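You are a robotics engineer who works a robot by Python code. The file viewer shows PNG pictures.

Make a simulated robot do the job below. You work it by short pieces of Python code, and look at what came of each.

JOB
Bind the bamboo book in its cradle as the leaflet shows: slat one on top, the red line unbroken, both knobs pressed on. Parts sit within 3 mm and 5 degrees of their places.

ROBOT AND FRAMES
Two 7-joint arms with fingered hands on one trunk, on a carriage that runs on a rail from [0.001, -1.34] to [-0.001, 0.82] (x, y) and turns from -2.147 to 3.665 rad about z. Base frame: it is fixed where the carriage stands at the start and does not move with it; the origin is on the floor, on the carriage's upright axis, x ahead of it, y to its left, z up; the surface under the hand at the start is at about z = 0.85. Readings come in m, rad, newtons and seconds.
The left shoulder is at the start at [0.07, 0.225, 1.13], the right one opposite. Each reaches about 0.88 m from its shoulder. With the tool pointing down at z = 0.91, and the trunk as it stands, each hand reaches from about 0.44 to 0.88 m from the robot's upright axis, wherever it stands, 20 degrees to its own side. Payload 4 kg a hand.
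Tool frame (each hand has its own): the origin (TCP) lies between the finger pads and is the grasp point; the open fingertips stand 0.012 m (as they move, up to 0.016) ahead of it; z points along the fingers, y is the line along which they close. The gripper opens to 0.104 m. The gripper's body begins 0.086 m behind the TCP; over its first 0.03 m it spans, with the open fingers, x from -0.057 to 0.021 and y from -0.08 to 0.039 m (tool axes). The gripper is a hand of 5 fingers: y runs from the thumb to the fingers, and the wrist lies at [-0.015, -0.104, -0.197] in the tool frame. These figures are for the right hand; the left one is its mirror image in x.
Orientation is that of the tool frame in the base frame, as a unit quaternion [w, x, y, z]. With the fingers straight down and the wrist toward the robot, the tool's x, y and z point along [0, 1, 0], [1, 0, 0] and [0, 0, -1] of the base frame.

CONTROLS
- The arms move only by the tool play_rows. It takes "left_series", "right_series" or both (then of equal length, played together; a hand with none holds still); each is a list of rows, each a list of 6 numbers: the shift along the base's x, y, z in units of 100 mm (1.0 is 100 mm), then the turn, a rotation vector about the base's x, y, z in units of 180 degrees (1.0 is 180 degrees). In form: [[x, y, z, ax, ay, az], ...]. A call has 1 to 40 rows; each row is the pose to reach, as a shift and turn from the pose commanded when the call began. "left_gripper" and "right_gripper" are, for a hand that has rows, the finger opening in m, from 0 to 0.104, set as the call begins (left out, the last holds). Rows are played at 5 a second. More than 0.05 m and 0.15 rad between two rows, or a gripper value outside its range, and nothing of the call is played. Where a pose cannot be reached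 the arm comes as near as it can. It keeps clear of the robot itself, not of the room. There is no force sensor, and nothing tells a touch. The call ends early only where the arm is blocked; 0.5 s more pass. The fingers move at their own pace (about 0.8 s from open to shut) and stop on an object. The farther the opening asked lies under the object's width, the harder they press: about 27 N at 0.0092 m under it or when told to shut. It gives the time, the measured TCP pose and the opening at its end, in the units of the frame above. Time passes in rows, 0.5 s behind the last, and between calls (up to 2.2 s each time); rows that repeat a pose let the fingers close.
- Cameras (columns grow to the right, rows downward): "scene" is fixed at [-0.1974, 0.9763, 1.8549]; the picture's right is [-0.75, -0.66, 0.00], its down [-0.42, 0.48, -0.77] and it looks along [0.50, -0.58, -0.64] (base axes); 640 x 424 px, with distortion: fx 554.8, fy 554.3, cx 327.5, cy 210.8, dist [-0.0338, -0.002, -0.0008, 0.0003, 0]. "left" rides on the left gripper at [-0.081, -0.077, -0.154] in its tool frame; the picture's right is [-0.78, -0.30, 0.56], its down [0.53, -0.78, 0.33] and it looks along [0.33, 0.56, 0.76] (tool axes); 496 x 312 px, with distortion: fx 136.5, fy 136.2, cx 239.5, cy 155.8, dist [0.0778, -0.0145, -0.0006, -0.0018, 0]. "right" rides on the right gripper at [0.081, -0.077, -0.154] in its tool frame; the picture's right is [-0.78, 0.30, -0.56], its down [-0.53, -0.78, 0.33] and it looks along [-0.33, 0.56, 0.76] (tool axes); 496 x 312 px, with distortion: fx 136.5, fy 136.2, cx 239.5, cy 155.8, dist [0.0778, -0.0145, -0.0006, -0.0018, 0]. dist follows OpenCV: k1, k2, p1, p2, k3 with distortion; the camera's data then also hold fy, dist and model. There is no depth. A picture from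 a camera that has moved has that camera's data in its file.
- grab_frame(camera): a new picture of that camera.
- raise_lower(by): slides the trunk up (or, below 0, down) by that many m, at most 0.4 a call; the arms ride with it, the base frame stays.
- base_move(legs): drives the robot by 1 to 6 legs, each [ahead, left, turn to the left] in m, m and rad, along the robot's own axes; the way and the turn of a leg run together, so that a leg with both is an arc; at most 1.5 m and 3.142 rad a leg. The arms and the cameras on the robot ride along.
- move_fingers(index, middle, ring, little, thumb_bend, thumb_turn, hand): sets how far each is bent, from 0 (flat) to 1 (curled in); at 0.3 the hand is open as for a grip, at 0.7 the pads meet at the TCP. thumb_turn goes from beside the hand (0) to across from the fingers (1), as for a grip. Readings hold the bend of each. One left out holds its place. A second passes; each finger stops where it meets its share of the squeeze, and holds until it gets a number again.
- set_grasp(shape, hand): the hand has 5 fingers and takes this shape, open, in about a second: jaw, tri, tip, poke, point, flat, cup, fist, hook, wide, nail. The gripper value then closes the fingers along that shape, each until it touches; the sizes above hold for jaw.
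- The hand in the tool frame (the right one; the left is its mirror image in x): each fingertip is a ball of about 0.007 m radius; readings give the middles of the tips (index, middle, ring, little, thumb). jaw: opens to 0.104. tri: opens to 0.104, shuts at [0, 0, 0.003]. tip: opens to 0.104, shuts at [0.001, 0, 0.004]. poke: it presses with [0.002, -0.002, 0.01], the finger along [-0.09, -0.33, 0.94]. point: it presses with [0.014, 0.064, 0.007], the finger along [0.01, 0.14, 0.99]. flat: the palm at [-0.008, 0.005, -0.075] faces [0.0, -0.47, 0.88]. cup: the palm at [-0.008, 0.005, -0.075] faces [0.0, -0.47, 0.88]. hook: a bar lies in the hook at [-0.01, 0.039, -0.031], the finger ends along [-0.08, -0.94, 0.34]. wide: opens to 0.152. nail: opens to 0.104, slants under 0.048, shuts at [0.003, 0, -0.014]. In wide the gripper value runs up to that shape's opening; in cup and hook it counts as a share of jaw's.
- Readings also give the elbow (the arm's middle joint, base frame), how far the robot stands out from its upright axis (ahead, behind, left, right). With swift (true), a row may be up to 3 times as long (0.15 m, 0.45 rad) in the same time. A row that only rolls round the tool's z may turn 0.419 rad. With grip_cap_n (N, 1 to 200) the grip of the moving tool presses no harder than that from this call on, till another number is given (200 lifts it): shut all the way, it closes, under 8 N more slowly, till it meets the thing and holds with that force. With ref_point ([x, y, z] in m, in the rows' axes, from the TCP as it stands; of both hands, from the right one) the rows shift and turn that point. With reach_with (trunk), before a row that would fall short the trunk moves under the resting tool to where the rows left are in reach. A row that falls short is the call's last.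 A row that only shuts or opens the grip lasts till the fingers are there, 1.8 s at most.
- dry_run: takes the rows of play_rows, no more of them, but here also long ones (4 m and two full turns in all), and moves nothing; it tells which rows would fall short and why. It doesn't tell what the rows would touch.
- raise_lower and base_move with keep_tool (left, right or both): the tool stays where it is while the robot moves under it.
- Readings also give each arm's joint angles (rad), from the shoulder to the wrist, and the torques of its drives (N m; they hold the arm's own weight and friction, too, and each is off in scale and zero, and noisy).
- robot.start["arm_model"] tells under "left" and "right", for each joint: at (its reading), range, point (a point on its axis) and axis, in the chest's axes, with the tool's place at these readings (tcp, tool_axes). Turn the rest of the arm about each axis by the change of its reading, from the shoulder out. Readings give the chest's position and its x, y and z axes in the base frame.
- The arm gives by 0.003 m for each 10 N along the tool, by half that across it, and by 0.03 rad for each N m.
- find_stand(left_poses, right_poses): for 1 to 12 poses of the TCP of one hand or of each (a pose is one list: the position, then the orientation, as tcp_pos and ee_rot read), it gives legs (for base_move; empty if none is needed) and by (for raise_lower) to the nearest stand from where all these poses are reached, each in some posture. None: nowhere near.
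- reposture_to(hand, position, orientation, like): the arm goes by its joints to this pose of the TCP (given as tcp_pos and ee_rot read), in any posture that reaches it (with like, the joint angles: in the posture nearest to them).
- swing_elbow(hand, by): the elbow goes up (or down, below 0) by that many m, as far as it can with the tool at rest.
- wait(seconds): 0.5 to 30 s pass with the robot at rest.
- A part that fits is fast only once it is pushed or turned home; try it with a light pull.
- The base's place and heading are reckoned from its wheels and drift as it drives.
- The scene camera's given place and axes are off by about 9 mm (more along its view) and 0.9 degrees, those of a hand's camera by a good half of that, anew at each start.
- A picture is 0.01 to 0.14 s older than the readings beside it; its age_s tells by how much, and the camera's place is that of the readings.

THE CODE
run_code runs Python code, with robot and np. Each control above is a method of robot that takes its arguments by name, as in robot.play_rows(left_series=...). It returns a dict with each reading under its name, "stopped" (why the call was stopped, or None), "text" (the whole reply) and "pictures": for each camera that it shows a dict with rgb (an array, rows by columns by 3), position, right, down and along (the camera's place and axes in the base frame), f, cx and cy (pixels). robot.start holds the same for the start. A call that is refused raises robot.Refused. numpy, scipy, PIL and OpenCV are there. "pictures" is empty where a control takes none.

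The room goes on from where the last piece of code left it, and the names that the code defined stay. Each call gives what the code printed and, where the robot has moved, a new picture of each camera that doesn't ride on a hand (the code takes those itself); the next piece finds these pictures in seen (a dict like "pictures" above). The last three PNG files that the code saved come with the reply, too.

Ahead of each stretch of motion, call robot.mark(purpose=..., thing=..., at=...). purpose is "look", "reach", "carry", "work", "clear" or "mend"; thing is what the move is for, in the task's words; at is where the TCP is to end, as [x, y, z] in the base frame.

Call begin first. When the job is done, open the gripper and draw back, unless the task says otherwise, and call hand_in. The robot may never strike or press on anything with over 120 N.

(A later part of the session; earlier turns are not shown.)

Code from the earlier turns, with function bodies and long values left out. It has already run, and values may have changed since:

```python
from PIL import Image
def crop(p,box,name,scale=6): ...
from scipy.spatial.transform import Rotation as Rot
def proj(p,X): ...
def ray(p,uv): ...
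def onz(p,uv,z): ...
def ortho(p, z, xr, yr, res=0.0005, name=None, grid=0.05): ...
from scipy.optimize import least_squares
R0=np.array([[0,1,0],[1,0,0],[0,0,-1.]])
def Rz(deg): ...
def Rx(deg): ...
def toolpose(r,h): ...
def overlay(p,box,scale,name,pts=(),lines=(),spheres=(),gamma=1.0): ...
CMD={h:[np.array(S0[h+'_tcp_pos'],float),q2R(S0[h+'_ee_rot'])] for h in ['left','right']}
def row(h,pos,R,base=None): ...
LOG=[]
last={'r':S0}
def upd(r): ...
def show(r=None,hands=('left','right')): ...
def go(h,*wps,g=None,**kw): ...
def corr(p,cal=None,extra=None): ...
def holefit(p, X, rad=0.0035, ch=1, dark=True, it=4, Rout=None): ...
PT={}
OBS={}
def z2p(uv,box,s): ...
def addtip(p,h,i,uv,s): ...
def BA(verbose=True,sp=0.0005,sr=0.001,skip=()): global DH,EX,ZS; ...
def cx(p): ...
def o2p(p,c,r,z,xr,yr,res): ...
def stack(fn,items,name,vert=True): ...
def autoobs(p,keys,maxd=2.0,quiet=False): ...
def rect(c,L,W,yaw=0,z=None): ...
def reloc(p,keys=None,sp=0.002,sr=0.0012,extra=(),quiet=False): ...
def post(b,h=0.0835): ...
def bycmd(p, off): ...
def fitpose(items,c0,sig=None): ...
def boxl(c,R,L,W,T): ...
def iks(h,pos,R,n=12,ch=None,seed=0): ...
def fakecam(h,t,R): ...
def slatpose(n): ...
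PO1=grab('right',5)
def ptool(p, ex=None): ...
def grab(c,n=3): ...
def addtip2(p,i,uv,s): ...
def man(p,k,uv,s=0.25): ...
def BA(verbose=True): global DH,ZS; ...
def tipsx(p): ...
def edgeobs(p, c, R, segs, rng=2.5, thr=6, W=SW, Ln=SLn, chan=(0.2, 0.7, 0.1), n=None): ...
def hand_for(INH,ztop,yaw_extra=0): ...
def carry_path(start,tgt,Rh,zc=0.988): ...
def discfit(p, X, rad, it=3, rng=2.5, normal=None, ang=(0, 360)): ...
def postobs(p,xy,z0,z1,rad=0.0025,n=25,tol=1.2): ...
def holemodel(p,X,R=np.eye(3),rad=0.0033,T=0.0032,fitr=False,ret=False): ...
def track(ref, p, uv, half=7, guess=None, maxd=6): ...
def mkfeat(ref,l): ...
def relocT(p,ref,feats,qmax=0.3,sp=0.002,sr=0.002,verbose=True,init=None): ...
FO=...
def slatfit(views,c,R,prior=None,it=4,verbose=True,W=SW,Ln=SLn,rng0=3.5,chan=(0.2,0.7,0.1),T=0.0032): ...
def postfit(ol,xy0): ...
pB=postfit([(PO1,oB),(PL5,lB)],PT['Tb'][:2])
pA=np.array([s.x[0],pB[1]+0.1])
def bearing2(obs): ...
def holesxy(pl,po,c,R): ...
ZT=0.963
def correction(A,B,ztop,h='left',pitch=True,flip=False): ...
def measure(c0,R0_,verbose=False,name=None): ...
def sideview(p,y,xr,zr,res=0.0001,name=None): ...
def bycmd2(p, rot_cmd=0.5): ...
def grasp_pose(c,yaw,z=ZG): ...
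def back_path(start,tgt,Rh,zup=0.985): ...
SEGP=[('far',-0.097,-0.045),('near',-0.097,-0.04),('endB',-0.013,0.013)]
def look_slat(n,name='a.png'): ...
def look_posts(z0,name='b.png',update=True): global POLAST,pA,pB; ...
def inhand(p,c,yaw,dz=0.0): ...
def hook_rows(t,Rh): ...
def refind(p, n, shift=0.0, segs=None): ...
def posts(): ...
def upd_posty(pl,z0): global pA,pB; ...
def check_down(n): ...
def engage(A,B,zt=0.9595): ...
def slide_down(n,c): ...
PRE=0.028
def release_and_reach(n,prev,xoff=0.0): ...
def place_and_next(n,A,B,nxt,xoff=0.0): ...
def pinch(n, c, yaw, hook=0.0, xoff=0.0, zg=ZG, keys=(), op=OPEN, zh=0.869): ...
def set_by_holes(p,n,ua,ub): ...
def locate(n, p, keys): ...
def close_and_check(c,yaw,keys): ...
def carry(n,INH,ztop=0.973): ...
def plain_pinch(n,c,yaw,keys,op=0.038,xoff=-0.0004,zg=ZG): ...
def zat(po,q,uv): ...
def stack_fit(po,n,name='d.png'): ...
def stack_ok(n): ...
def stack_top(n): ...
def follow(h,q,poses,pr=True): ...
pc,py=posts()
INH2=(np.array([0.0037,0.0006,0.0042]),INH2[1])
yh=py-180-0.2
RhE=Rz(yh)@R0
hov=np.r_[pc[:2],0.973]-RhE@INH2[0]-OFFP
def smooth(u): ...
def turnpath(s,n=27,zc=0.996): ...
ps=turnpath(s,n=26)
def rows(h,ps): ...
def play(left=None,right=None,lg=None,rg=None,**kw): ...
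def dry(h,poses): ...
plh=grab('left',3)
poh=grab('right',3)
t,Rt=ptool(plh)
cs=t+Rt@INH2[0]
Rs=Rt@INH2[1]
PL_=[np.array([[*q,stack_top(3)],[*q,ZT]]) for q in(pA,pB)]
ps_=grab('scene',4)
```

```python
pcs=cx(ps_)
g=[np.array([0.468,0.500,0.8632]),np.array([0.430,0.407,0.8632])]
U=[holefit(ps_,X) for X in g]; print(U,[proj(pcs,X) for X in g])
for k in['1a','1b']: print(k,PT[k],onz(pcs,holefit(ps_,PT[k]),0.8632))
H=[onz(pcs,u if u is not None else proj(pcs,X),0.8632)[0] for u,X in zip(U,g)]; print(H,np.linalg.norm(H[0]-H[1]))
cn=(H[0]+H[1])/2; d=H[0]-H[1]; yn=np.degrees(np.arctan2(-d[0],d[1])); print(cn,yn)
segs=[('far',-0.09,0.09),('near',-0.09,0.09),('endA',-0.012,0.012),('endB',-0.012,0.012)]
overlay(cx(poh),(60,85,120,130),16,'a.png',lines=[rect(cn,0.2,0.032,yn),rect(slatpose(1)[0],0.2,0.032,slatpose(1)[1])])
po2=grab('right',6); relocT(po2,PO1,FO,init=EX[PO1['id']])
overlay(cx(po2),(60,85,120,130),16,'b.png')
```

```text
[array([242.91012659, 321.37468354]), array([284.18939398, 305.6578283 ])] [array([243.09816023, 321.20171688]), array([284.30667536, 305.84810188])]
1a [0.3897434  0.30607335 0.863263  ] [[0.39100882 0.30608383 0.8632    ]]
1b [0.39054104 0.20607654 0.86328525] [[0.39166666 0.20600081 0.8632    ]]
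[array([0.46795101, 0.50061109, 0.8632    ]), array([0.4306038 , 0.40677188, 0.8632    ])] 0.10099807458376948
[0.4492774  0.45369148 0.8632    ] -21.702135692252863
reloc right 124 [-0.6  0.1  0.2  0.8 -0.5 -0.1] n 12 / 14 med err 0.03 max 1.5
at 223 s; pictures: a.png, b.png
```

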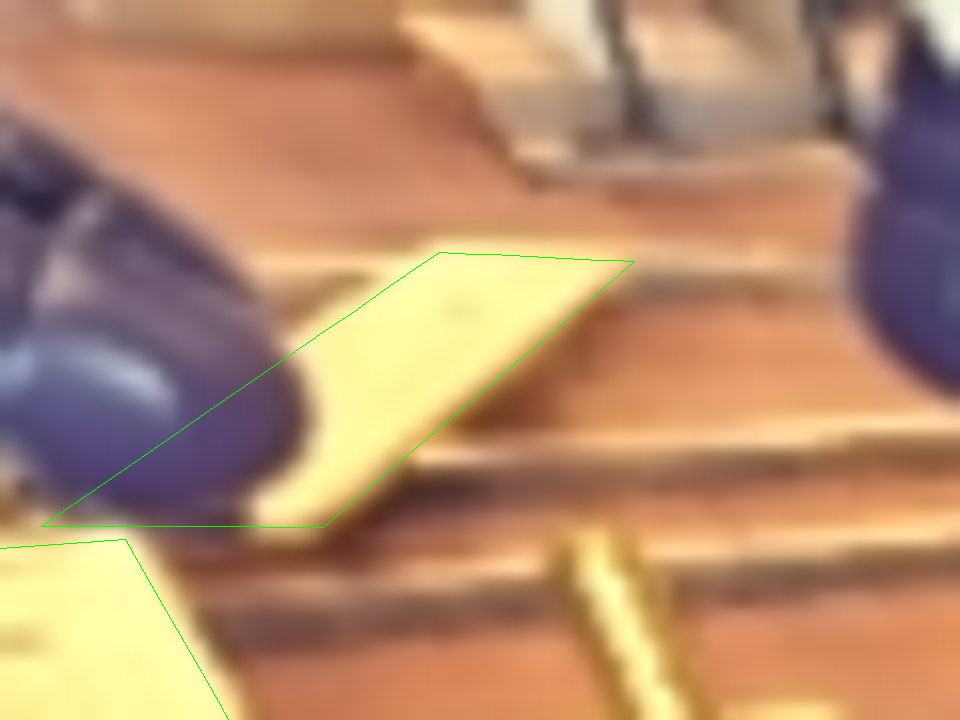

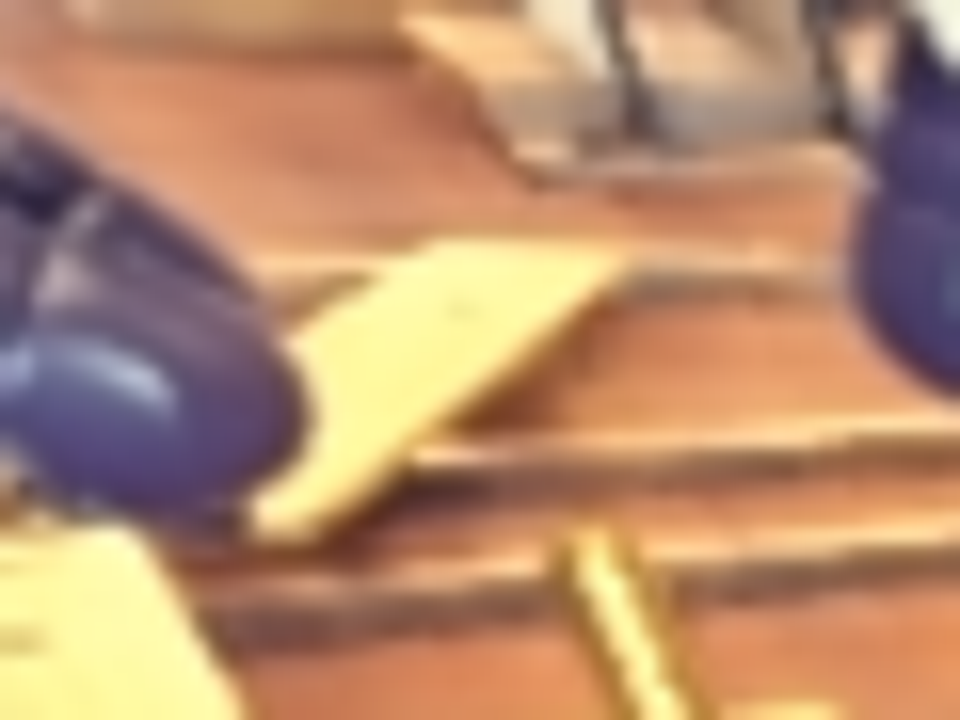

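```python
cn=cn-[0.0012,0,0]; yn=-21.8
tn,Rn=grasp_pose(cn,yn,0.866); tn=tn+Rn@np.array([0.004,0,0])   # TCP 7 mm to the index side of the middle
def unturn(s,y0,end,y1,n,lift=0.0,bulge=0.05):
    P0=s[0]; P3=end; P1=P0+[bulge,0.2,lift]; P2=P3+[0.01,-0.05,0.10]
    v=np.ones(n); v[0]=0.5; v[1]=0.85; v[-1]=0.25; v[-2]=0.55; v[-3]=0.85; us=np.cumsum(v)/v.sum()
    w=np.ones(n); w[0]=0.5; w[1]=0.9; w[-1]=0.15; w[-2]=0.5; w[-3]=0.85; ws=np.cumsum(w)/w.sum()
    return [((1-u)**3*P0+3*u*(1-u)**2*P1+3*u*u*(1-u)*P2+u**3*P3,Rz(y0+(y1-y0)*a)@R0) for u,a in zip(us,ws)]
ps=unturn(CMD['left'],yh,tn+[0,0,PRE],yn,21)
print(max(np.linalg.norm(a[0]-b[0]) for a,b in zip(ps,ps[1:])),max(Rot.from_matrix(a[1]@b[1].T).magnitude() for a,b in zip(ps,ps[1:])))
r=dry('left',ps+[(tn,Rn)])
if 'every row' in r['text']:
    robot.mark(purpose='mend',thing='slat 2, which slipped onto the rack',at=tn.round(3).tolist())
    play(left=ps,lg=0.044); show(hands=['left'])
    p=grab('left',4); bycmd2(p)
    c,R=slatfit([(p,SEGP+[('far',-0.04,0.02)],'')],cn,Rz(yn),prior=(cn,Rz(yn),np.array([.01,.01,.003,.05,.02,.1])),verbose=True)
    print(Rot.from_matrix(R).as_euler('ZXY',degrees=True))
    overlay(cx(p),(130,40,420,270),4,'a.png',lines=boxl(c,R,0.2,0.032,0.004)[:1]+[rect(slatpose(1)[0],0.2,0.032,slatpose(1)[1])],spheres=[(x,0.007) for x in tipsx(p)[[0,1,4]]])
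```

```text
0.03260216156765462 0.1461429744422557
every row is in reach
left fingertips at the last pose, as now bent (base frame): [[0.461, 0.431, 0.861], [0.468, 0.448, 0.861], [0.449, 0.473, 0.92], [0.452, 0.483, 0.926], [0.427, 0.455, 0.862]]
left tcp [0.4464 0.4463 0.8932] err mm [ 0.8 -0.2 -0.8] rot err deg [-0.25 -0.03  0.04] w 0.0437
   tips [[-0.0084, 0.0285, 0.0038], [0.0085, 0.0297, 0.0044], [0.0251, -0.0073, -0.0549], [0.0359, -0.008, -0.0606], [-0.0001, -0.0295, 0.0028]] bend [0.53, 0.53, 0.95, 0.96, 0.55, 1.0]
   q [0.738, 1.491, -1.388, 1.749, 1.506, -0.305, -0.183] tau [6.53, 10.55, 6.73, 0.79, 0.14, 0.61, -0.04] elbow [0.1011, 0.5604, 1.2813]
t 227.1 chest [0.001, 0.001, 1.3113]
   left {'endB': (8, 0.0), 'far': (37, -0.0), 'near': (19, -0.1)}
slat [0.4483 0.4548 0.8647] rot deg [ -0.63  -0.35 -22.47] sd [1.15 0.64 2.7 ] [1.75 1.15 0.8 ]
[-22.46947292  -0.54463553  -0.45912271]
at 227 s; pictures: scene, a.png
```

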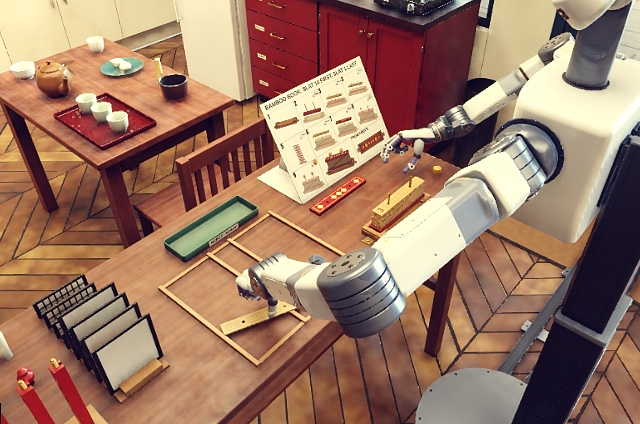

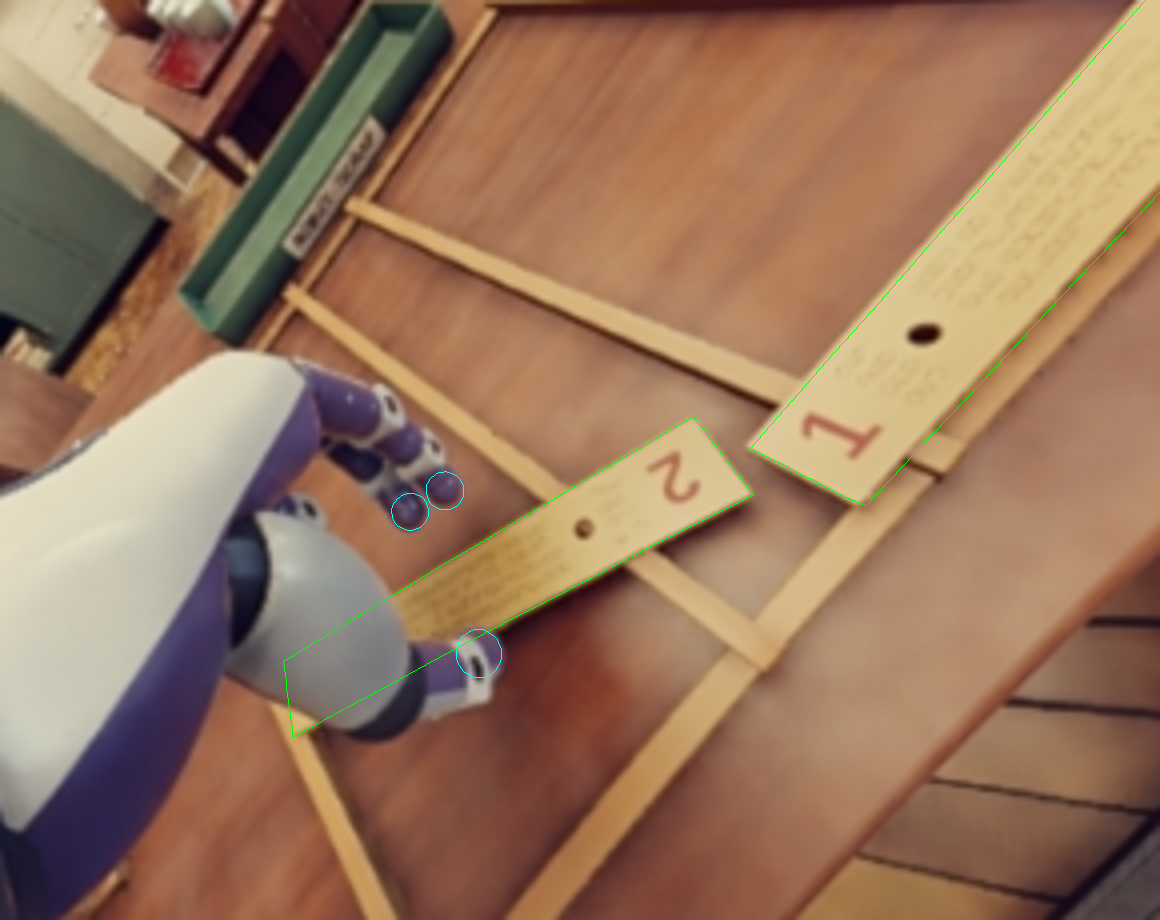

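```python
OBS[(p['id'],'1a')]=holefit(p,PT['1a']); print(OBS[(p['id'],'1a')]-proj(cx(p),PT['1a']))
for z,tl in[(0.8632,0),(0.8611,-2.5)]:
    c0=np.r_[cn[:2],z]; R_=Rz(yn)@Rx(tl)
    c,R=slatfit([(p,SEGP+[('far',-0.04,0.02),('near',0.088,0.098)],'')],c0,R_,prior=(c0,R_,np.array([.01,.01,.0001,.001,.001,.1])),verbose=True)
    print('scene resid',[ (proj(pcs,c+R@[0,s_*0.05,0]+[0.0012,0,0])-u).round(2) for s_,u in zip((1,-1),U)])
    if tl==0: cL,RL=c,R
ortho(cx(p),0.8632,(0.38,0.52),(0.34,0.58),0.0002,'a.png',0.01)
```

```text
[-1.86916988  0.17589225]
   left {'endB': (8, 0.0), 'far': (37, -0.1), 'near': (23, -0.29)}
slat [0.4489 0.4544 0.8632] rot deg [ -0.    -0.   -22.34] sd [0.26 0.32 0.1 ] [0.06 0.06 0.22]
scene resid [array([-0.36, -0.27]), array([-0.57,  0.22])]
   left {'endB': (8, -0.0), 'far': (37, -0.2), 'near': (23, -0.31)}
slat [0.4495 0.4542 0.8611] rot deg [ -2.47   0.5  -23.09] sd [0.28 0.33 0.1 ] [0.06 0.06 0.24]
scene resid [array([-0.35,  0.54]), array([-0.6 ,  0.23])]
at 227 s; pictures: a.png
```

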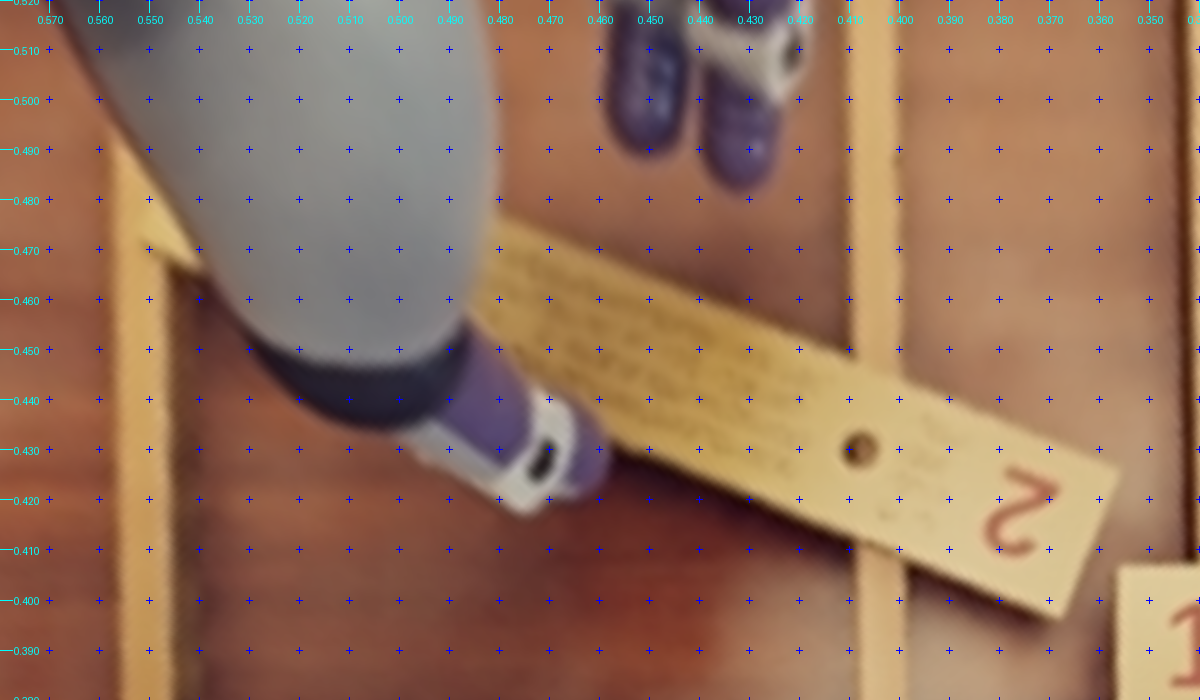

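```python
yn=-22.3; tn,Rn=grasp_pose(cL,yn-0.3,0.8657); tn=tn+Rn@np.array([0.006,-0.0002,0])
go('left',(tn,Rn),step=0.012,g=0.039); show(hands=['left'])
tt,_=toolpose(last['r'],'left')
if tt[2]<0.8657+0.003:
    play(lg=0.0255); show(hands=['left'])
    p2=grab('left',4); bycmd2(p2)
    c1,R1=slatfit([(p2,SEGP+[('far',-0.04,-0.025),('near',0.088,0.098)],'')],cL,RL,prior=(cL,RL,np.array([.01,.01,.003,.002,.002,.1])),verbose=True)
    t,Rt=ptool(p2); INH2=(Rt.T@(c1-t),Rt.T@R1); print('in hand',(INH2[0]*1000).round(1),np.degrees(Rot.from_matrix(R0@INH2[1]).as_rotvec()).round(2))
    overlay(cx(p2),(180,120,350,250),6,'b.png',spheres=[(x,0.007) for x in tipsx(p2)[[0,1,4]]],lines=boxl(c1,R1,0.2,0.032,0.004)[:1])
```

```text
left tcp [0.4484 0.4476 0.8659] err mm [ 1.5 -1.6  0.2] rot err deg [-0.19 -0.13  0.01] w 0.0377
   tips [[-0.009, 0.0262, 0.0046], [0.0093, 0.0276, 0.0046], [0.0251, -0.0073, -0.0549], [0.0359, -0.008, -0.0606], [-0.0001, -0.0272, 0.0037]] bend [0.55, 0.55, 0.95, 0.96, 0.56, 1.0]
   q [0.703, 1.438, -1.401, 1.677, 1.566, -0.26, -0.272] tau [6.92, 11.12, 6.51, 0.9, 0.11, 0.66, 0.07] elbow [0.1159, 0.559, 1.2663]
t 228.2 chest [0.001, 0.0009, 1.3113]
left tcp [0.4484 0.4479 0.8662] err mm [ 1.5 -1.3  0.5] rot err deg [-0.1  -0.06  0.01] w 0.0281
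   tips [[-0.009, 0.0212, 0.0038], [0.0081, 0.0213, 0.0041], [0.0253, -0.0066, -0.0586], [0.0355, -0.0085, -0.0655], [0.0001, -0.0208, 0.0028]] bend [0.59, 0.59, 0.98, 0.99, 0.59, 1.0]
   q [0.703, 1.438, -1.401, 1.679, 1.564, -0.26, -0.271] tau [7.02, 11.03, 6.8, 0.95, 0.2, 0.56, 0.01] elbow [0.1159, 0.559, 1.2663]
t 229.3 chest [0.001, 0.0009, 1.3113]
   left {'endB': (8, 0.01), 'far': (20, -0.01), 'near': (22, -0.15)}
slat [0.4493 0.4546 0.8659] rot deg [ -0.01  -0.01 -22.75] sd [0.68 0.51 1.57] [0.11 0.11 0.26]
in hand [ 5.5 -0.2 -0.7] [-0.01  0.04 -0.2 ]
at 229 s; pictures: scene, b.png
```

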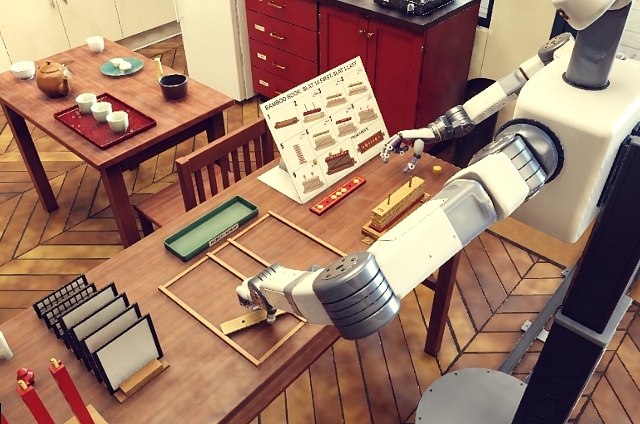

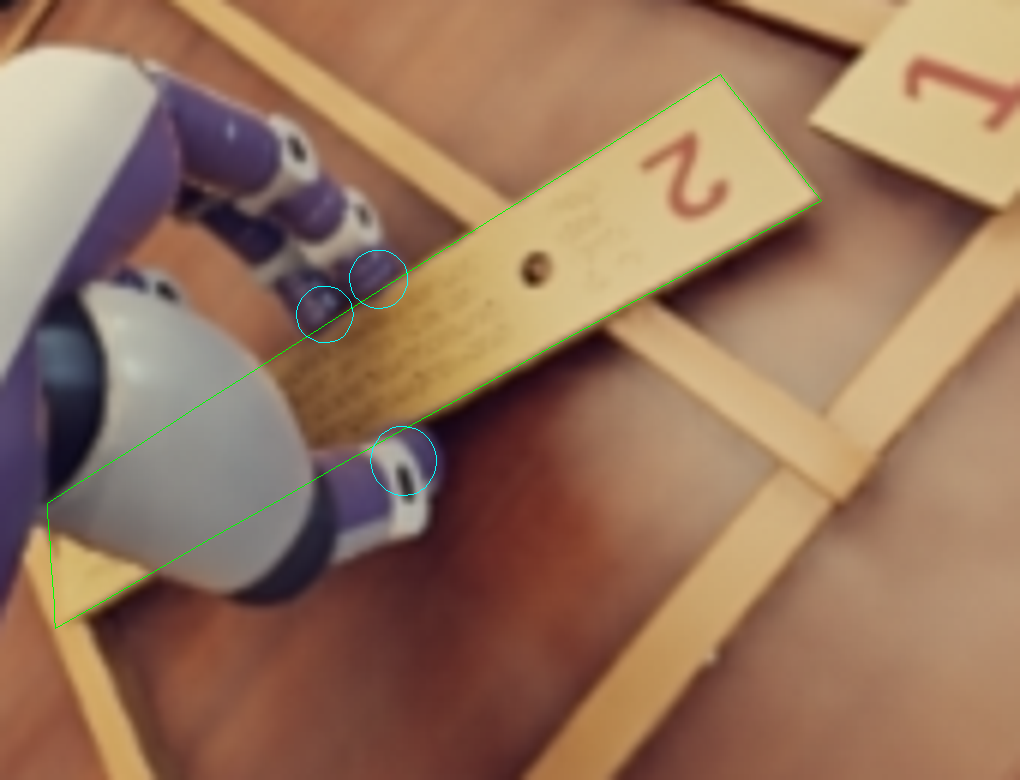

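```python
c1,R1=slatfit([(p2,SEGP+[('far',-0.04,-0.025),('near',0.088,0.098)],'')],cL,RL,prior=(cL,RL,np.array([.01,.01,.0002,.002,.002,.1])),verbose=False)
t,Rt=ptool(p2); INH2=(Rt.T@(c1-t),Rt.T@R1); print('in hand',(INH2[0]*1000).round(1),np.degrees(Rot.from_matrix(R0@INH2[1]).as_rotvec()).round(2))
s=CMD['left']
robot.mark(purpose='carry',thing='slat 2, turned half round, onto the posts',at=np.r_[hov[:2],stack_top(2)+0.004].round(3).tolist())
play(left=[(s[0]+[0,0,0.008],s[1]),(s[0]+[0,0,0.02],s[1])]); show(hands=['left'])
p3=grab('left',4); bycmd2(p3); t,Rt=ptool(p3)
c3,R3=slatfit([(p3,SEGP+[('far',-0.04,-0.025),('near',0.088,0.098)],'')],t+Rt@INH2[0],Rt@INH2[1],prior=(t+Rt@INH2[0],Rt@INH2[1],np.array([.01,.01,.001,.05,.02,.1])),verbose=True)
print('in hand',(Rt.T@(c3-t)*1000).round(1),np.degrees(Rot.from_matrix(R0@Rt.T@R3).as_rotvec()).round(2))
overlay(cx(p3),(180,120,350,250),6,'b.png',lines=boxl(t+Rt@INH2[0],Rt@INH2[1],0.2,0.032,0.004)[:1])
```

```text
in hand [5.2 0.9 2. ] [-0.02  0.03 -0.11]
left tcp [0.4474 0.4498 0.8856] err mm [ 0.5  0.6 -0.1] rot err deg [-0.13 -0.22  0.01] w 0.0273
   tips [[-0.009, 0.0212, 0.0038], [0.0085, 0.0214, 0.0038], [0.0251, -0.0047, -0.0646], [0.0376, -0.0066, -0.0703], [0.0005, -0.0215, 0.0028]] bend [0.59, 0.59, 1.0, 1.0, 0.59, 1.0]
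   q [0.721, 1.473, -1.381, 1.717, 1.559, -0.297, -0.251] tau [7.55, 11.51, 7.01, 1.26, 0.11, 0.51, 0.06] elbow [0.1057, 0.5608, 1.2727]
t 230.2 chest [0.0009, 0.0008, 1.3113]
   left {'endB': (8, 0.05), 'far': (22, -0.0), 'near': (23, -0.01)}
slat [0.4492 0.4549 0.8833] rot deg [ -1.64  -0.68 -23.16] sd [0.46 0.4  1.01] [1.17 1.15 0.57]
in hand [ 5.6 -0.3  1.7] [-1.38 -0.9  -0.63]
at 230 s; pictures: scene, b.png
```

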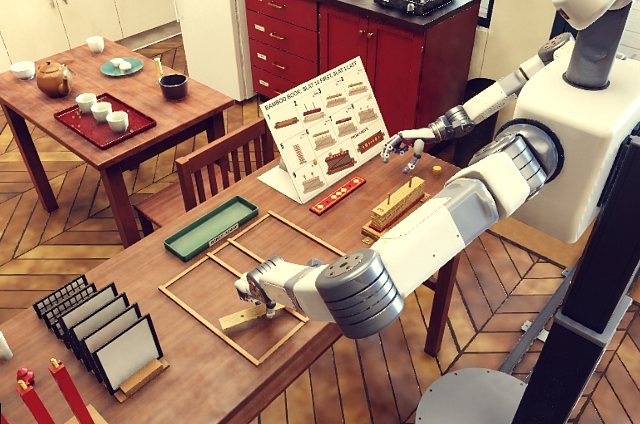

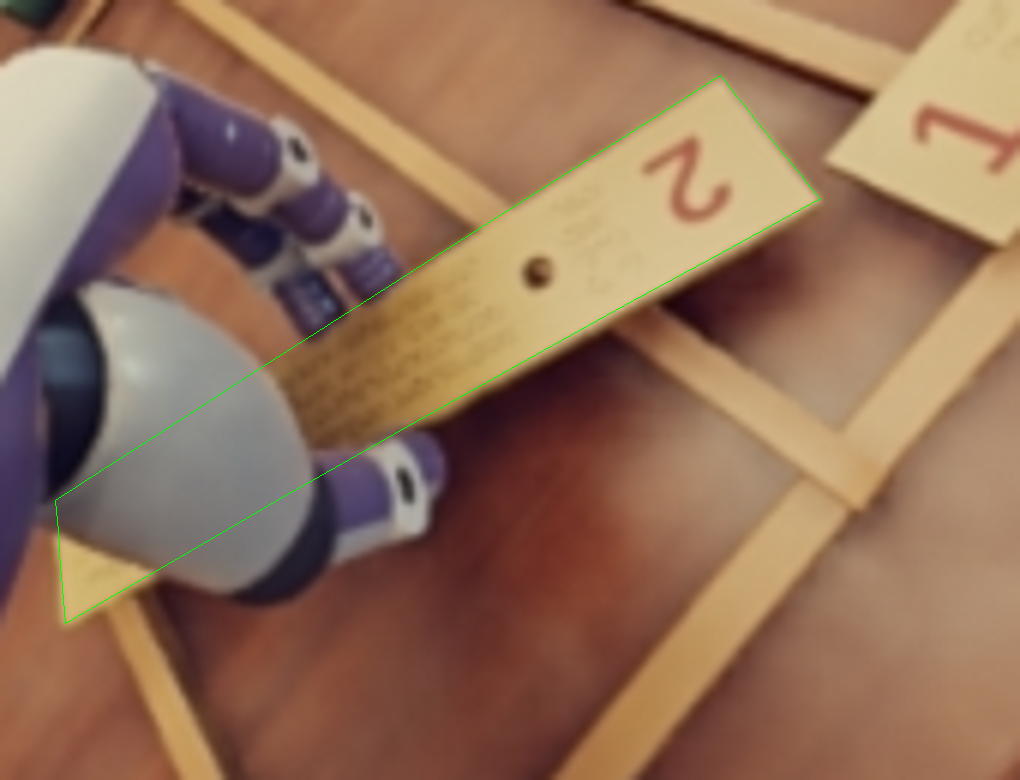

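```python
q=plh; bycmd2(q)
ex=[]
for k,rad in[('W1',0.01225),('W2',0.01225),('K1',0.0115),('K2',0.0115)]:
    uv,X,r_,sd=discfit(q,PT[k],rad); print(k,(uv-proj(cx(q),PT[k])).round(2),((X-PT[k])*1000).round(1),round(r_,4),round(sd,2))
for k in['1a','1b','W1']:
    u=holefit(q,PT[k],rad=0.0035 if k[0]=='1' else 0.003); print(k,None if u is None else (u-proj(cx(q),PT[k])).round(2), None if u is None else ((onz(cx(q),u,PT[k][2])[0]-PT[k])*1000).round(1))
    if u is not None: OBS[(q['id'],k)]=u
o=postobs(q,pA,0.936,0.958,rad=0.0026); print(np.round([(x[0],x[3]*1000,x[4]) for x in o],3)[::3])
c3s,R3s=slatfit([(q,[('far',0.0,0.097),('near',0.0,0.097),('endA',-0.013,0.013)],'')],np.r_[pc[:2],stack_top(3)],Rz(py),prior=(np.r_[pc[:2],stack_top(3)],Rz(py),np.array([.01,.01,.0002,.002,.002,.1])))
print((c3s-pc)*1000)
overlay(cx(q),(255,135,345,205),12,'a.png',lines=[rect(np.r_[pc[:2],stack_top(3)],0.2,0.032,py),np.array([[*pA,stack_top(3)],[*pA,ZT]])])
```

```text
W1 [-0.5   0.44] [ 0.4 -1.4  0. ] 0.0124 0.13
W2 [-0.84  1.47] [ 2.4 -3.7  0. ] 0.0107 0.48
K1 [-0.64  0.11] [-0.6 -1.7  0. ] 0.0117 0.39
K2 [-1.02  0.41] [-0.2 -3.6  0. ] 0.0125 0.12
1a [1.11 0.36] [1.2 0.1 0. ]
1b [0.59 0.44] [ 1.1 -0.1  0. ]
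W1 [-0.44  0.49] [ 0.5 -1.3  0. ]
[[ 0.936  5.78  -0.614]
 [ 0.939  5.571 -0.68 ]
 [ 0.942  5.517 -0.697]
 [ 0.944  5.16  -0.713]
 [ 0.947  5.26  -0.68 ]
 [ 0.95   5.208 -0.697]
 [ 0.952  5.156 -0.615]
 [ 0.955  5.396 -0.633]
 [ 0.958  5.774 -0.601]]
   left {'endA': (8, -0.05), 'far': (32, -0.1), 'near': (32, -0.1)}
slat [ 0.429  -0.0345  0.9285] rot deg [0.01 0.01 0.15] sd [0.34 0.39 0.2 ] [0.11 0.11 0.33]
[ -0.48103643  -0.94383444 -34.47966613]
at 230 s; pictures: a.png
```

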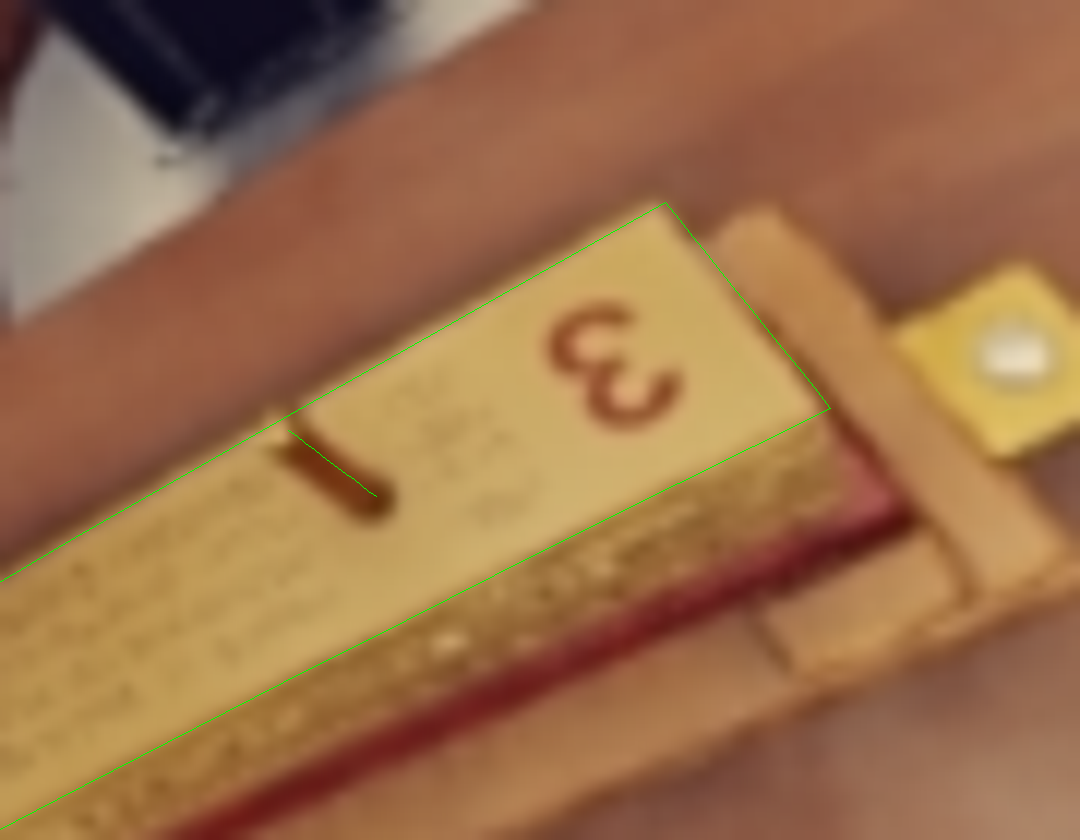

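```python
o=[x for x in postobs(q,pA,0.938,0.957,rad=0.0026)]
uW1=discfit(q,PT['W1'],0.01225)[0]; uK1=discfit(q,PT['K1'],0.0115)[0]
e0=EX[q['id']].copy()
def f(e):
    pc_=corr(q,None,e)
    r=[((proj(pc_,np.array([*pA,z]))-uv)@nr)/0.15 for z,uv,nr,_,_ in o]
    r+=list((proj(pc_,PT['W1'])-uW1)/0.25)+list((proj(pc_,PT['K1'])-uK1)/0.5)+list((proj(pc_,PT['1a'])-OBS[(q['id'],'1a')])/0.5)+list((proj(pc_,PT['1b'])-OBS[(q['id'],'1b')])/0.3)
    return np.r_[r,(e-e0)[:3]/0.003,(e-e0)[3:]/0.0012]
s_=least_squares(f,e0,x_scale=1e-3); print((s_.x*1000).round(1),(e0*1000).round(1),s_.fun[25:].round(1)); EX[q['id']]=s_.x
print('true-cmd',((ptool(q)[0]-q['cmd'])*1000).round(1),np.degrees(Rot.from_matrix(ptool(q)[1]@q['cmdR'].T).as_rotvec()).round(2))
c3s,R3s=slatfit([(q,[('far',0.0,0.097),('near',0.0,0.097),('endA',-0.013,0.013)],'')],np.r_[pc[:2],stack_top(3)],Rz(py),prior=(np.r_[pc[:2],stack_top(3)],Rz(py),np.array([.01,.01,.0002,.002,.002,.1])))
print((c3s-pc)*1000)
uS=holefit(q,np.array([0.43,0.0965,0.8555]),rad=0.004,ch=2,dark=False); XS=onz(cx(q),uS,0.8555)[0]; print(uS,XS)
LM2={'S':XS,'W1':onz(cx(q),uW1,PT['W1'][2])[0],'1b':onz(cx(q),OBS[(q['id'],'1b')],0.8632)[0],'1a':onz(cx(q),OBS[(q['id'],'1a')],0.8632)[0]}
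print(LM2)
```

```text
[ 3.5 -0.2  0.5  1.3  0.1  0.9] [ 2.7 -0.8 -1.9  0.4  0.8 -0. ] [ 0.   0.3  0.6  0.4  0.   0.1 -0.5  0.   0.3  0.2  0.8  0.8 -0.6  0.8]
true-cmd [-0.4  1.1 -1.5] [0.11 0.21 0.15]
   left {'endA': (8, -0.05), 'far': (32, -0.05), 'near': (32, -0.1)}
slat [ 0.4286 -0.0339  0.9285] rot deg [0.   0.01 0.31] sd [0.33 0.39 0.2 ] [0.11 0.11 0.32]
[ -0.85094097  -0.27923319 -34.48522136]
[339.2821762  164.09297603] [0.429167   0.09696881 0.8555    ]
{'S': array([0.429167  , 0.09696881, 0.8555    ]), 'W1': array([ 0.47806541, -0.10189131,  0.85767857]), '1b': array([0.39060993, 0.20623834, 0.8632    ]), '1a': array([0.38967175, 0.30616325, 0.8632    ])}
at 230 s; pictures: none, as the robot has not moved
```

```python
INH2=(np.array([0.0054,0.0003,0.0020]),R0.T@Rz(-0.35))
yh=py-180+0.2; RhE=Rz(yh)@R0
hov=np.r_[pc[:2],0.9735]-RhE@INH2[0]-np.array([-0.0002,0.0009,-0.001])
s=CMD['left']; y0=yn-0.3
def turnpath(s,y0,n=22,zc=0.990):
    P0=s[0]; P3=np.r_[hov[:2],zc]; P1=P0+[0.01,-0.05,0.13]; P2=P3+[0.06,0.22,0.004]; out=[]
    v=np.ones(n); v[0]=0.5; v[1]=0.85; v[-1]=0.3; v[-2]=0.65; v[-3]=0.9; us=np.cumsum(v)/v.sum()
    w=np.ones(n); w[0]=0.35; w[1]=0.75; w[-1]=0.2; w[-2]=0.55; w[-3]=0.85; ws=np.cumsum(w)/w.sum()
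    for u,a in zip(us,ws): out.append(((1-u)**3*P0+3*u*(1-u)**2*P1+3*u*u*(1-u)*P2+u**3*P3,Rz(y0+(yh-y0)*a)@R0))
    return out+[(np.r_[hov[:2],zc-0.007],RhE),(hov+[0,0,0.002],RhE),(hov,RhE)]
ps=turnpath(s,y0)
print(max(np.linalg.norm(a[0]-b[0]) for a,b in zip(ps,ps[1:])),max(Rot.from_matrix(a[1]@b[1].T).magnitude() for a,b in zip(ps,ps[1:])))
r=dry('left',ps+[(hov-[0,0,0.04],RhE)])
def look2():
    pl=grab('left',4); bycmd2(pl); po=grab('right',4); relocT(po,PO1,FO,init=EX[PO1['id']])
    for rep in range(2):
        pc_=cx(pl); ob=[]
        u=holefit(pl,onz(corr(pl),proj(pc_,LM2['S']),0.8555)[0],rad=0.004,ch=2,dark=False); ob.append(('S',u,0.12))
        ob.append(('W1',discfit(pl,LM2['W1'],0.01225)[0],0.12))
        for k in('1a','1b'): ob.append((k,holefit(pl,onz(corr(pl),proj(pc_,LM2[k]),0.8632)[0]),0.15))
        ob=[x for x in ob if x[1] is not None and np.linalg.norm(x[1]-proj(pc_,LM2[x[0]]))<3]
        if rep==0: e0=EX[pl['id']].copy()
        f=lambda e: np.r_[np.concatenate([(proj(corr(pl,None,e),LM2[k])-u)/sg for k,u,sg in ob]),(e-e0)[:3]/0.002,(e-e0)[3:]/0.0015]
        s_=least_squares(f,e0,x_scale=1e-3); EX[pl['id']]=s_.x
    print([x[0] for x in ob],s_.fun.round(1),'true-cmd',((ptool(pl)[0]-pl['cmd'])*1000).round(1))
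    return pl,po
if 'every row' in r['text']:
    play(left=ps); show(hands=['left'])
    pl,po=look2()
    t,Rt=ptool(pl); cs=t+Rt@INH2[0]; Rs=Rt@INH2[1]@Rz(180)
    PL_=[np.array([[*q_,stack_top(3)],[*q_,ZT]]) for q_ in(pA,pB)]
    overlay(cx(pl),(200,100,400,260),5,'a.png',lines=PL_+boxl(cs,Rs,0.2,0.032,0.004)[:1],pts=list(LM2.values()))
    overlay(cx(po),(40,70,210,230),6,'b.png',lines=PL_+boxl(cs,Rs,0.2,0.032,0.004)[:1])
```

```text
0.03252638049672571 0.13914508964135566
every row is in reach
left fingertips at the last pose, as now bent (base frame): [[0.41, -0.02, 0.932], [0.41, -0.038, 0.932], [0.436, -0.054, 1.001], [0.437, -0.066, 1.006], [0.453, -0.029, 0.933]]
left tcp [ 0.4311 -0.0293  0.9752] err mm [ 1.2 -0.2 -1.3] rot err deg [ 0.16  0.   -0.18] w 0.0276
   tips [[-0.0084, 0.0214, 0.004], [0.0079, 0.0215, 0.0047], [0.0254, -0.0043, -0.0652], [0.0369, -0.005, -0.07], [0.0005, -0.0215, 0.0028]] bend [0.59, 0.59, 1.0, 1.0, 0.59, 1.0]
   q [1.232, 0.105, -1.492, 1.272, 1.834, -1.761, -1.934] tau [16.54, -1.23, 6.73, 1.87, 0.75, -0.39, -0.02] elbow [0.3925, 0.2385, 1.1976]
t 235.7 chest [-0.0, -0.0, 1.3097]
reloc right 129 [-0.7 -0.1  0.7  0.7 -0.5 -0. ] n 11 / 14 med err 0.04 max 0.12
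['S', 'W1', '1b'] [ 0.3 -0.6 -0.1  0.3 -0.2  0.4  0.5  0.5  0.3  0.  -0.1  0.2] true-cmd [ 0.2  0.1 -0.7]
at 236 s; pictures: scene, a.png, b.png
```

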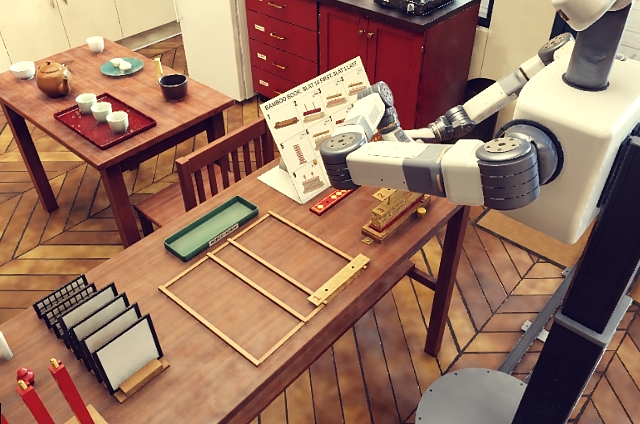

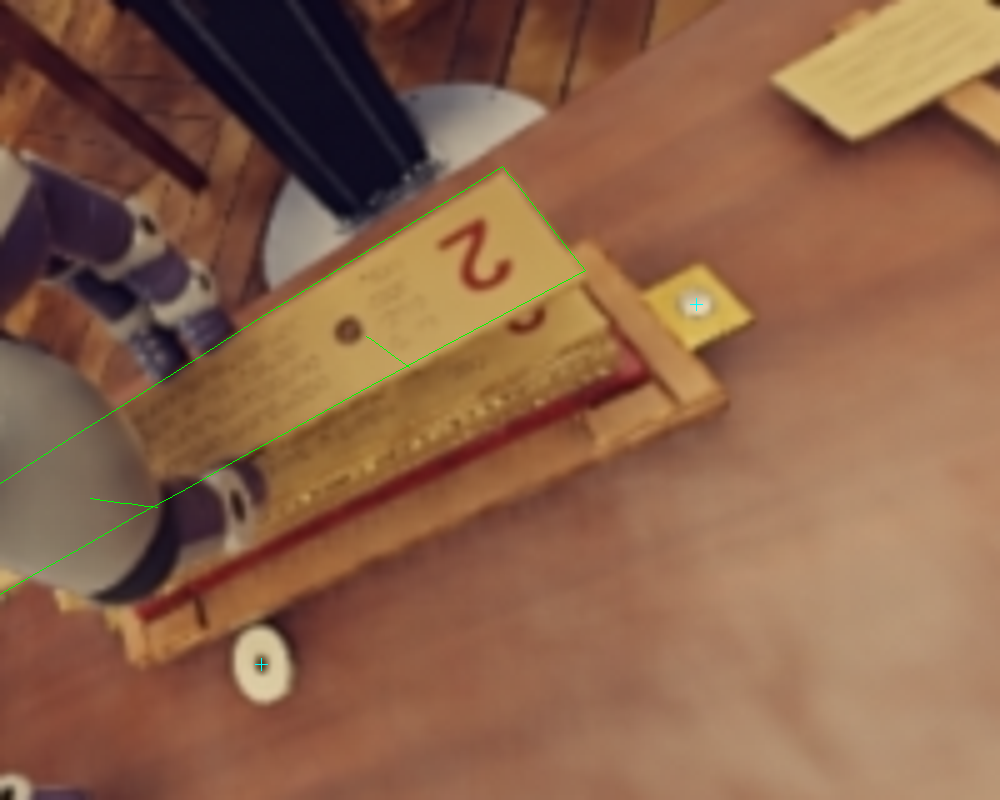

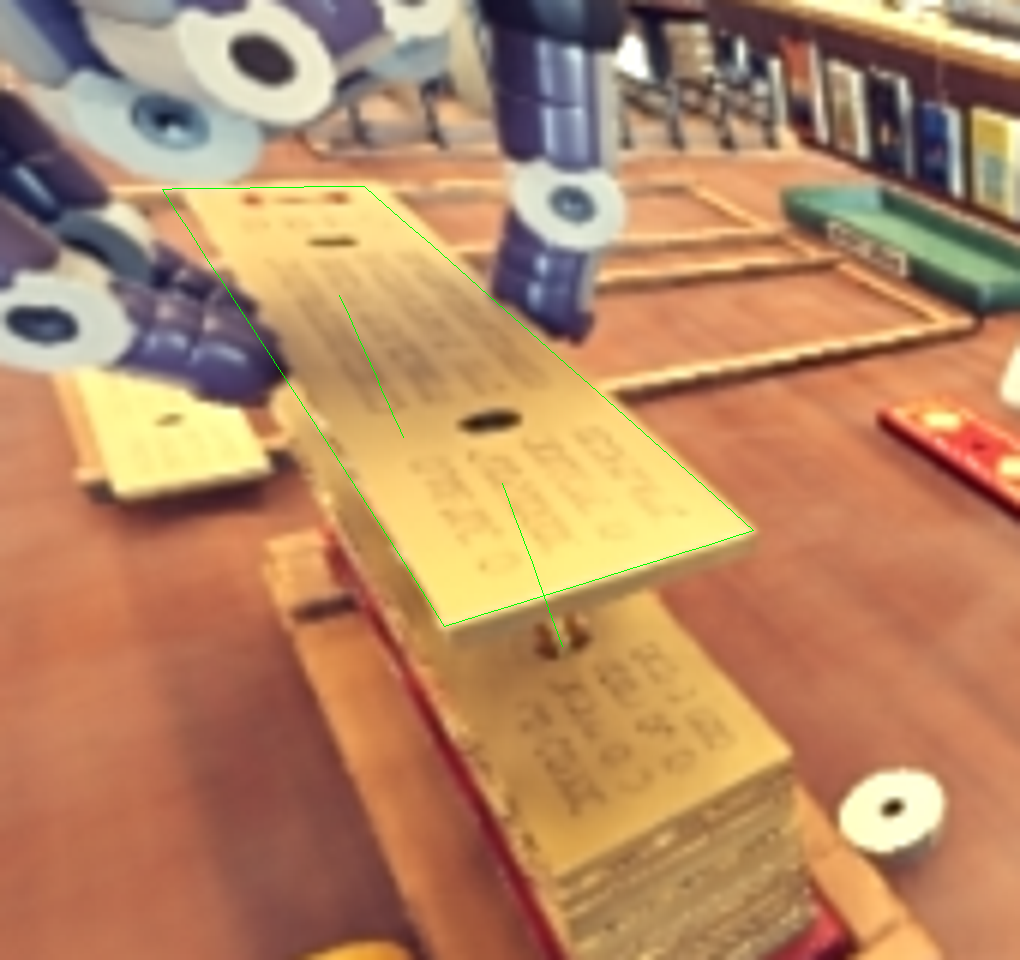

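```python
SEGL2=[('far',0.03,0.097),('near',0.035,0.097),('endA',-0.013,0.013)]
SEGO2=[('far',-0.097,-0.02),('near',-0.097,-0.06),('endB',-0.013,0.013)]
def measure2(pl,po,c0,R0_):
    c,R=slatfit([(pl,SEGL2,'a'),(po,SEGO2,'ab')],c0,R0_,it=4,verbose=True)
    Xb=c+R@[0,-0.05,0]; Xa=c+R@[0,0.05,0]
    ul=holemodel(pl,Xa,R,rad=0.0035); ub=holefit(po,Xb); ua=holefit(po,Xa)
    A,zs=bearing2([(pl,ul),(po,ua)]); A=np.r_[A,zs[1]]
    c0,d=ray(cx(po),ub); d=d[0]; w=A-c0; t=w@d-np.sqrt((w@d)**2-w@w+0.1**2); B=c0+d*t
    print('dA',((A[:2]-pA)*1000).round(2),'dB',((B[:2]-pB)*1000).round(2),'zA',np.round(zs,4),'zB',B[2].round(4))
    print('fit dA',((Xa[:2]-pA)*1000).round(2),'dB',((Xb[:2]-pB)*1000).round(2),Xa[2].round(4),Xb[2].round(4))
    return A,B,c,R
A_,B_,c,R=measure2(pl,po,cs,Rs)
a=overlay(cx(pl),(230,120,330,200),7,None,lines=boxl(c,R,0.2,0.032,0.004)[:1],pts=[A_]); b=overlay(cx(po),(60,90,180,190),6,None,lines=boxl(c,R,0.2,0.032,0.004)[:1],pts=[A_,B_])
I=Image.new('RGB',(a.width+b.width,max(a.height,b.height))); I.paste(a,(0,0)); I.paste(b,(a.width,0)); I.save('c.png')
```

```text
left {'endA': (8, -0.01), 'far': (22, 0.11), 'near': (20, -0.3)}
   right {'endB': (8, -0.29), 'far': (20, -0.01), 'near': (12, -0.39)}
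   left hole a [269.32 165.77] [-0.02  0.25]
   right hole a [ 95.22 109.88] [-0.56 -0.07]
   right hole b [121.28 139.74] [-0.08  0.16]
slat [ 0.431  -0.0348  0.9743] rot deg [ 0.24  0.2  -0.46] sd [0.09 0.13 0.12] [0.11 0.87 0.09]
dA [ 2.55 -0.69] dB [ 1.17 -0.69] zA [0.9762 0.9743] zB 0.974
fit dA [ 2.05 -1.22] dB [ 1.   -1.21] 0.9745 0.9741
at 236 s; pictures: c.png
```

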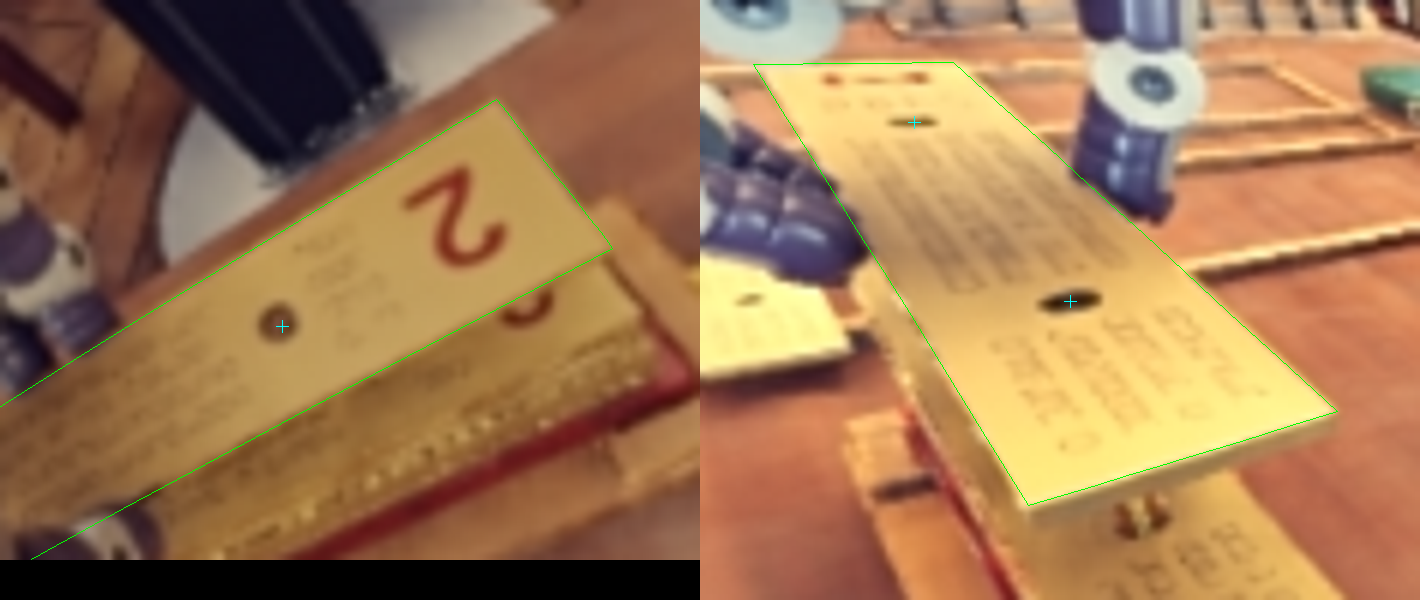

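```python
A_=A_+[-0.0001,-0.0002,0]; B_=B_+[0,-0.0002,0]
tg=correction(A_,B_,0.9700)
play(left=[(tg[0]+[0,0,0.002],tg[1]),tg]); show(hands=['left'])
pl,po=look2()
A_,B_,c,R=measure2(pl,po,np.r_[pc[:2],0.970],Rz(py))
a=overlay(cx(pl),(230,120,330,200),7,None,lines=boxl(c,R,0.2,0.032,0.004)[:1]); b=overlay(cx(po),(60,90,180,190),6,None,lines=boxl(c,R,0.2,0.032,0.004)[:1],pts=[A_,B_])
I=Image.new('RGB',(a.width+b.width,max(a.height,b.height))); I.paste(a,(0,0)); I.paste(b,(a.width,0)); I.save('c.png')
```

```text
left tcp [ 0.4289 -0.0277  0.9718] err mm [ 0.8  0.5 -0.5] rot err deg [ 0.22 -0.08 -0.1 ] w 0.027
   tips [[-0.0078, 0.0211, 0.0036], [0.0079, 0.0215, 0.0047], [0.0254, -0.0043, -0.0652], [0.0369, -0.005, -0.07], [0.0005, -0.0215, 0.0028]] bend [0.59, 0.59, 1.0, 1.0, 0.59, 1.0]
   q [1.223, 0.113, -1.492, 1.283, 1.829, -1.749, -1.922] tau [16.31, -2.18, 6.72, 1.93, 0.84, -0.46, 0.01] elbow [0.389, 0.2431, 1.1969]
t 236.6 chest [0.0001, -0.0, 1.3097]
reloc right 131 [-0.2 -0.   1.1  0.7 -0.8 -0. ] n 11 / 14 med err 0.05 max 0.39
['S', 'W1', '1b'] [ 0.4 -0.6  0.1  0.4 -0.4  0.1  0.8  0.5  1.   0.3 -0.3  0.3] true-cmd [ 0.1  0.4 -0.9]
   left {'endA': (8, 0.24), 'far': (22, 0.08), 'near': (20, -0.2)}
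   right {'endB': (8, -0.15), 'far': (19, -0.08), 'near': (12, -0.15)}
   left hole a [268.86 165.23] [-0.03  0.22]
   right hole a [ 92.42 112.14] [-0.31 -0.03]
   right hole b [121.39 145.28] [-0.04  0.07]
slat [ 0.429  -0.0335  0.97  ] rot deg [ 1.89 -0.16  0.61] sd [0.08 0.14 0.09] [0.09 0.86 0.09]
dA [-0.61  0.46] dB [0.02 0.52] zA [0.9727 0.9714] zB 0.9682
fit dA [-0.89  0.05] dB [-0.08  0.11] 0.9716 0.9683
at 237 s; pictures: scene, c.png
```

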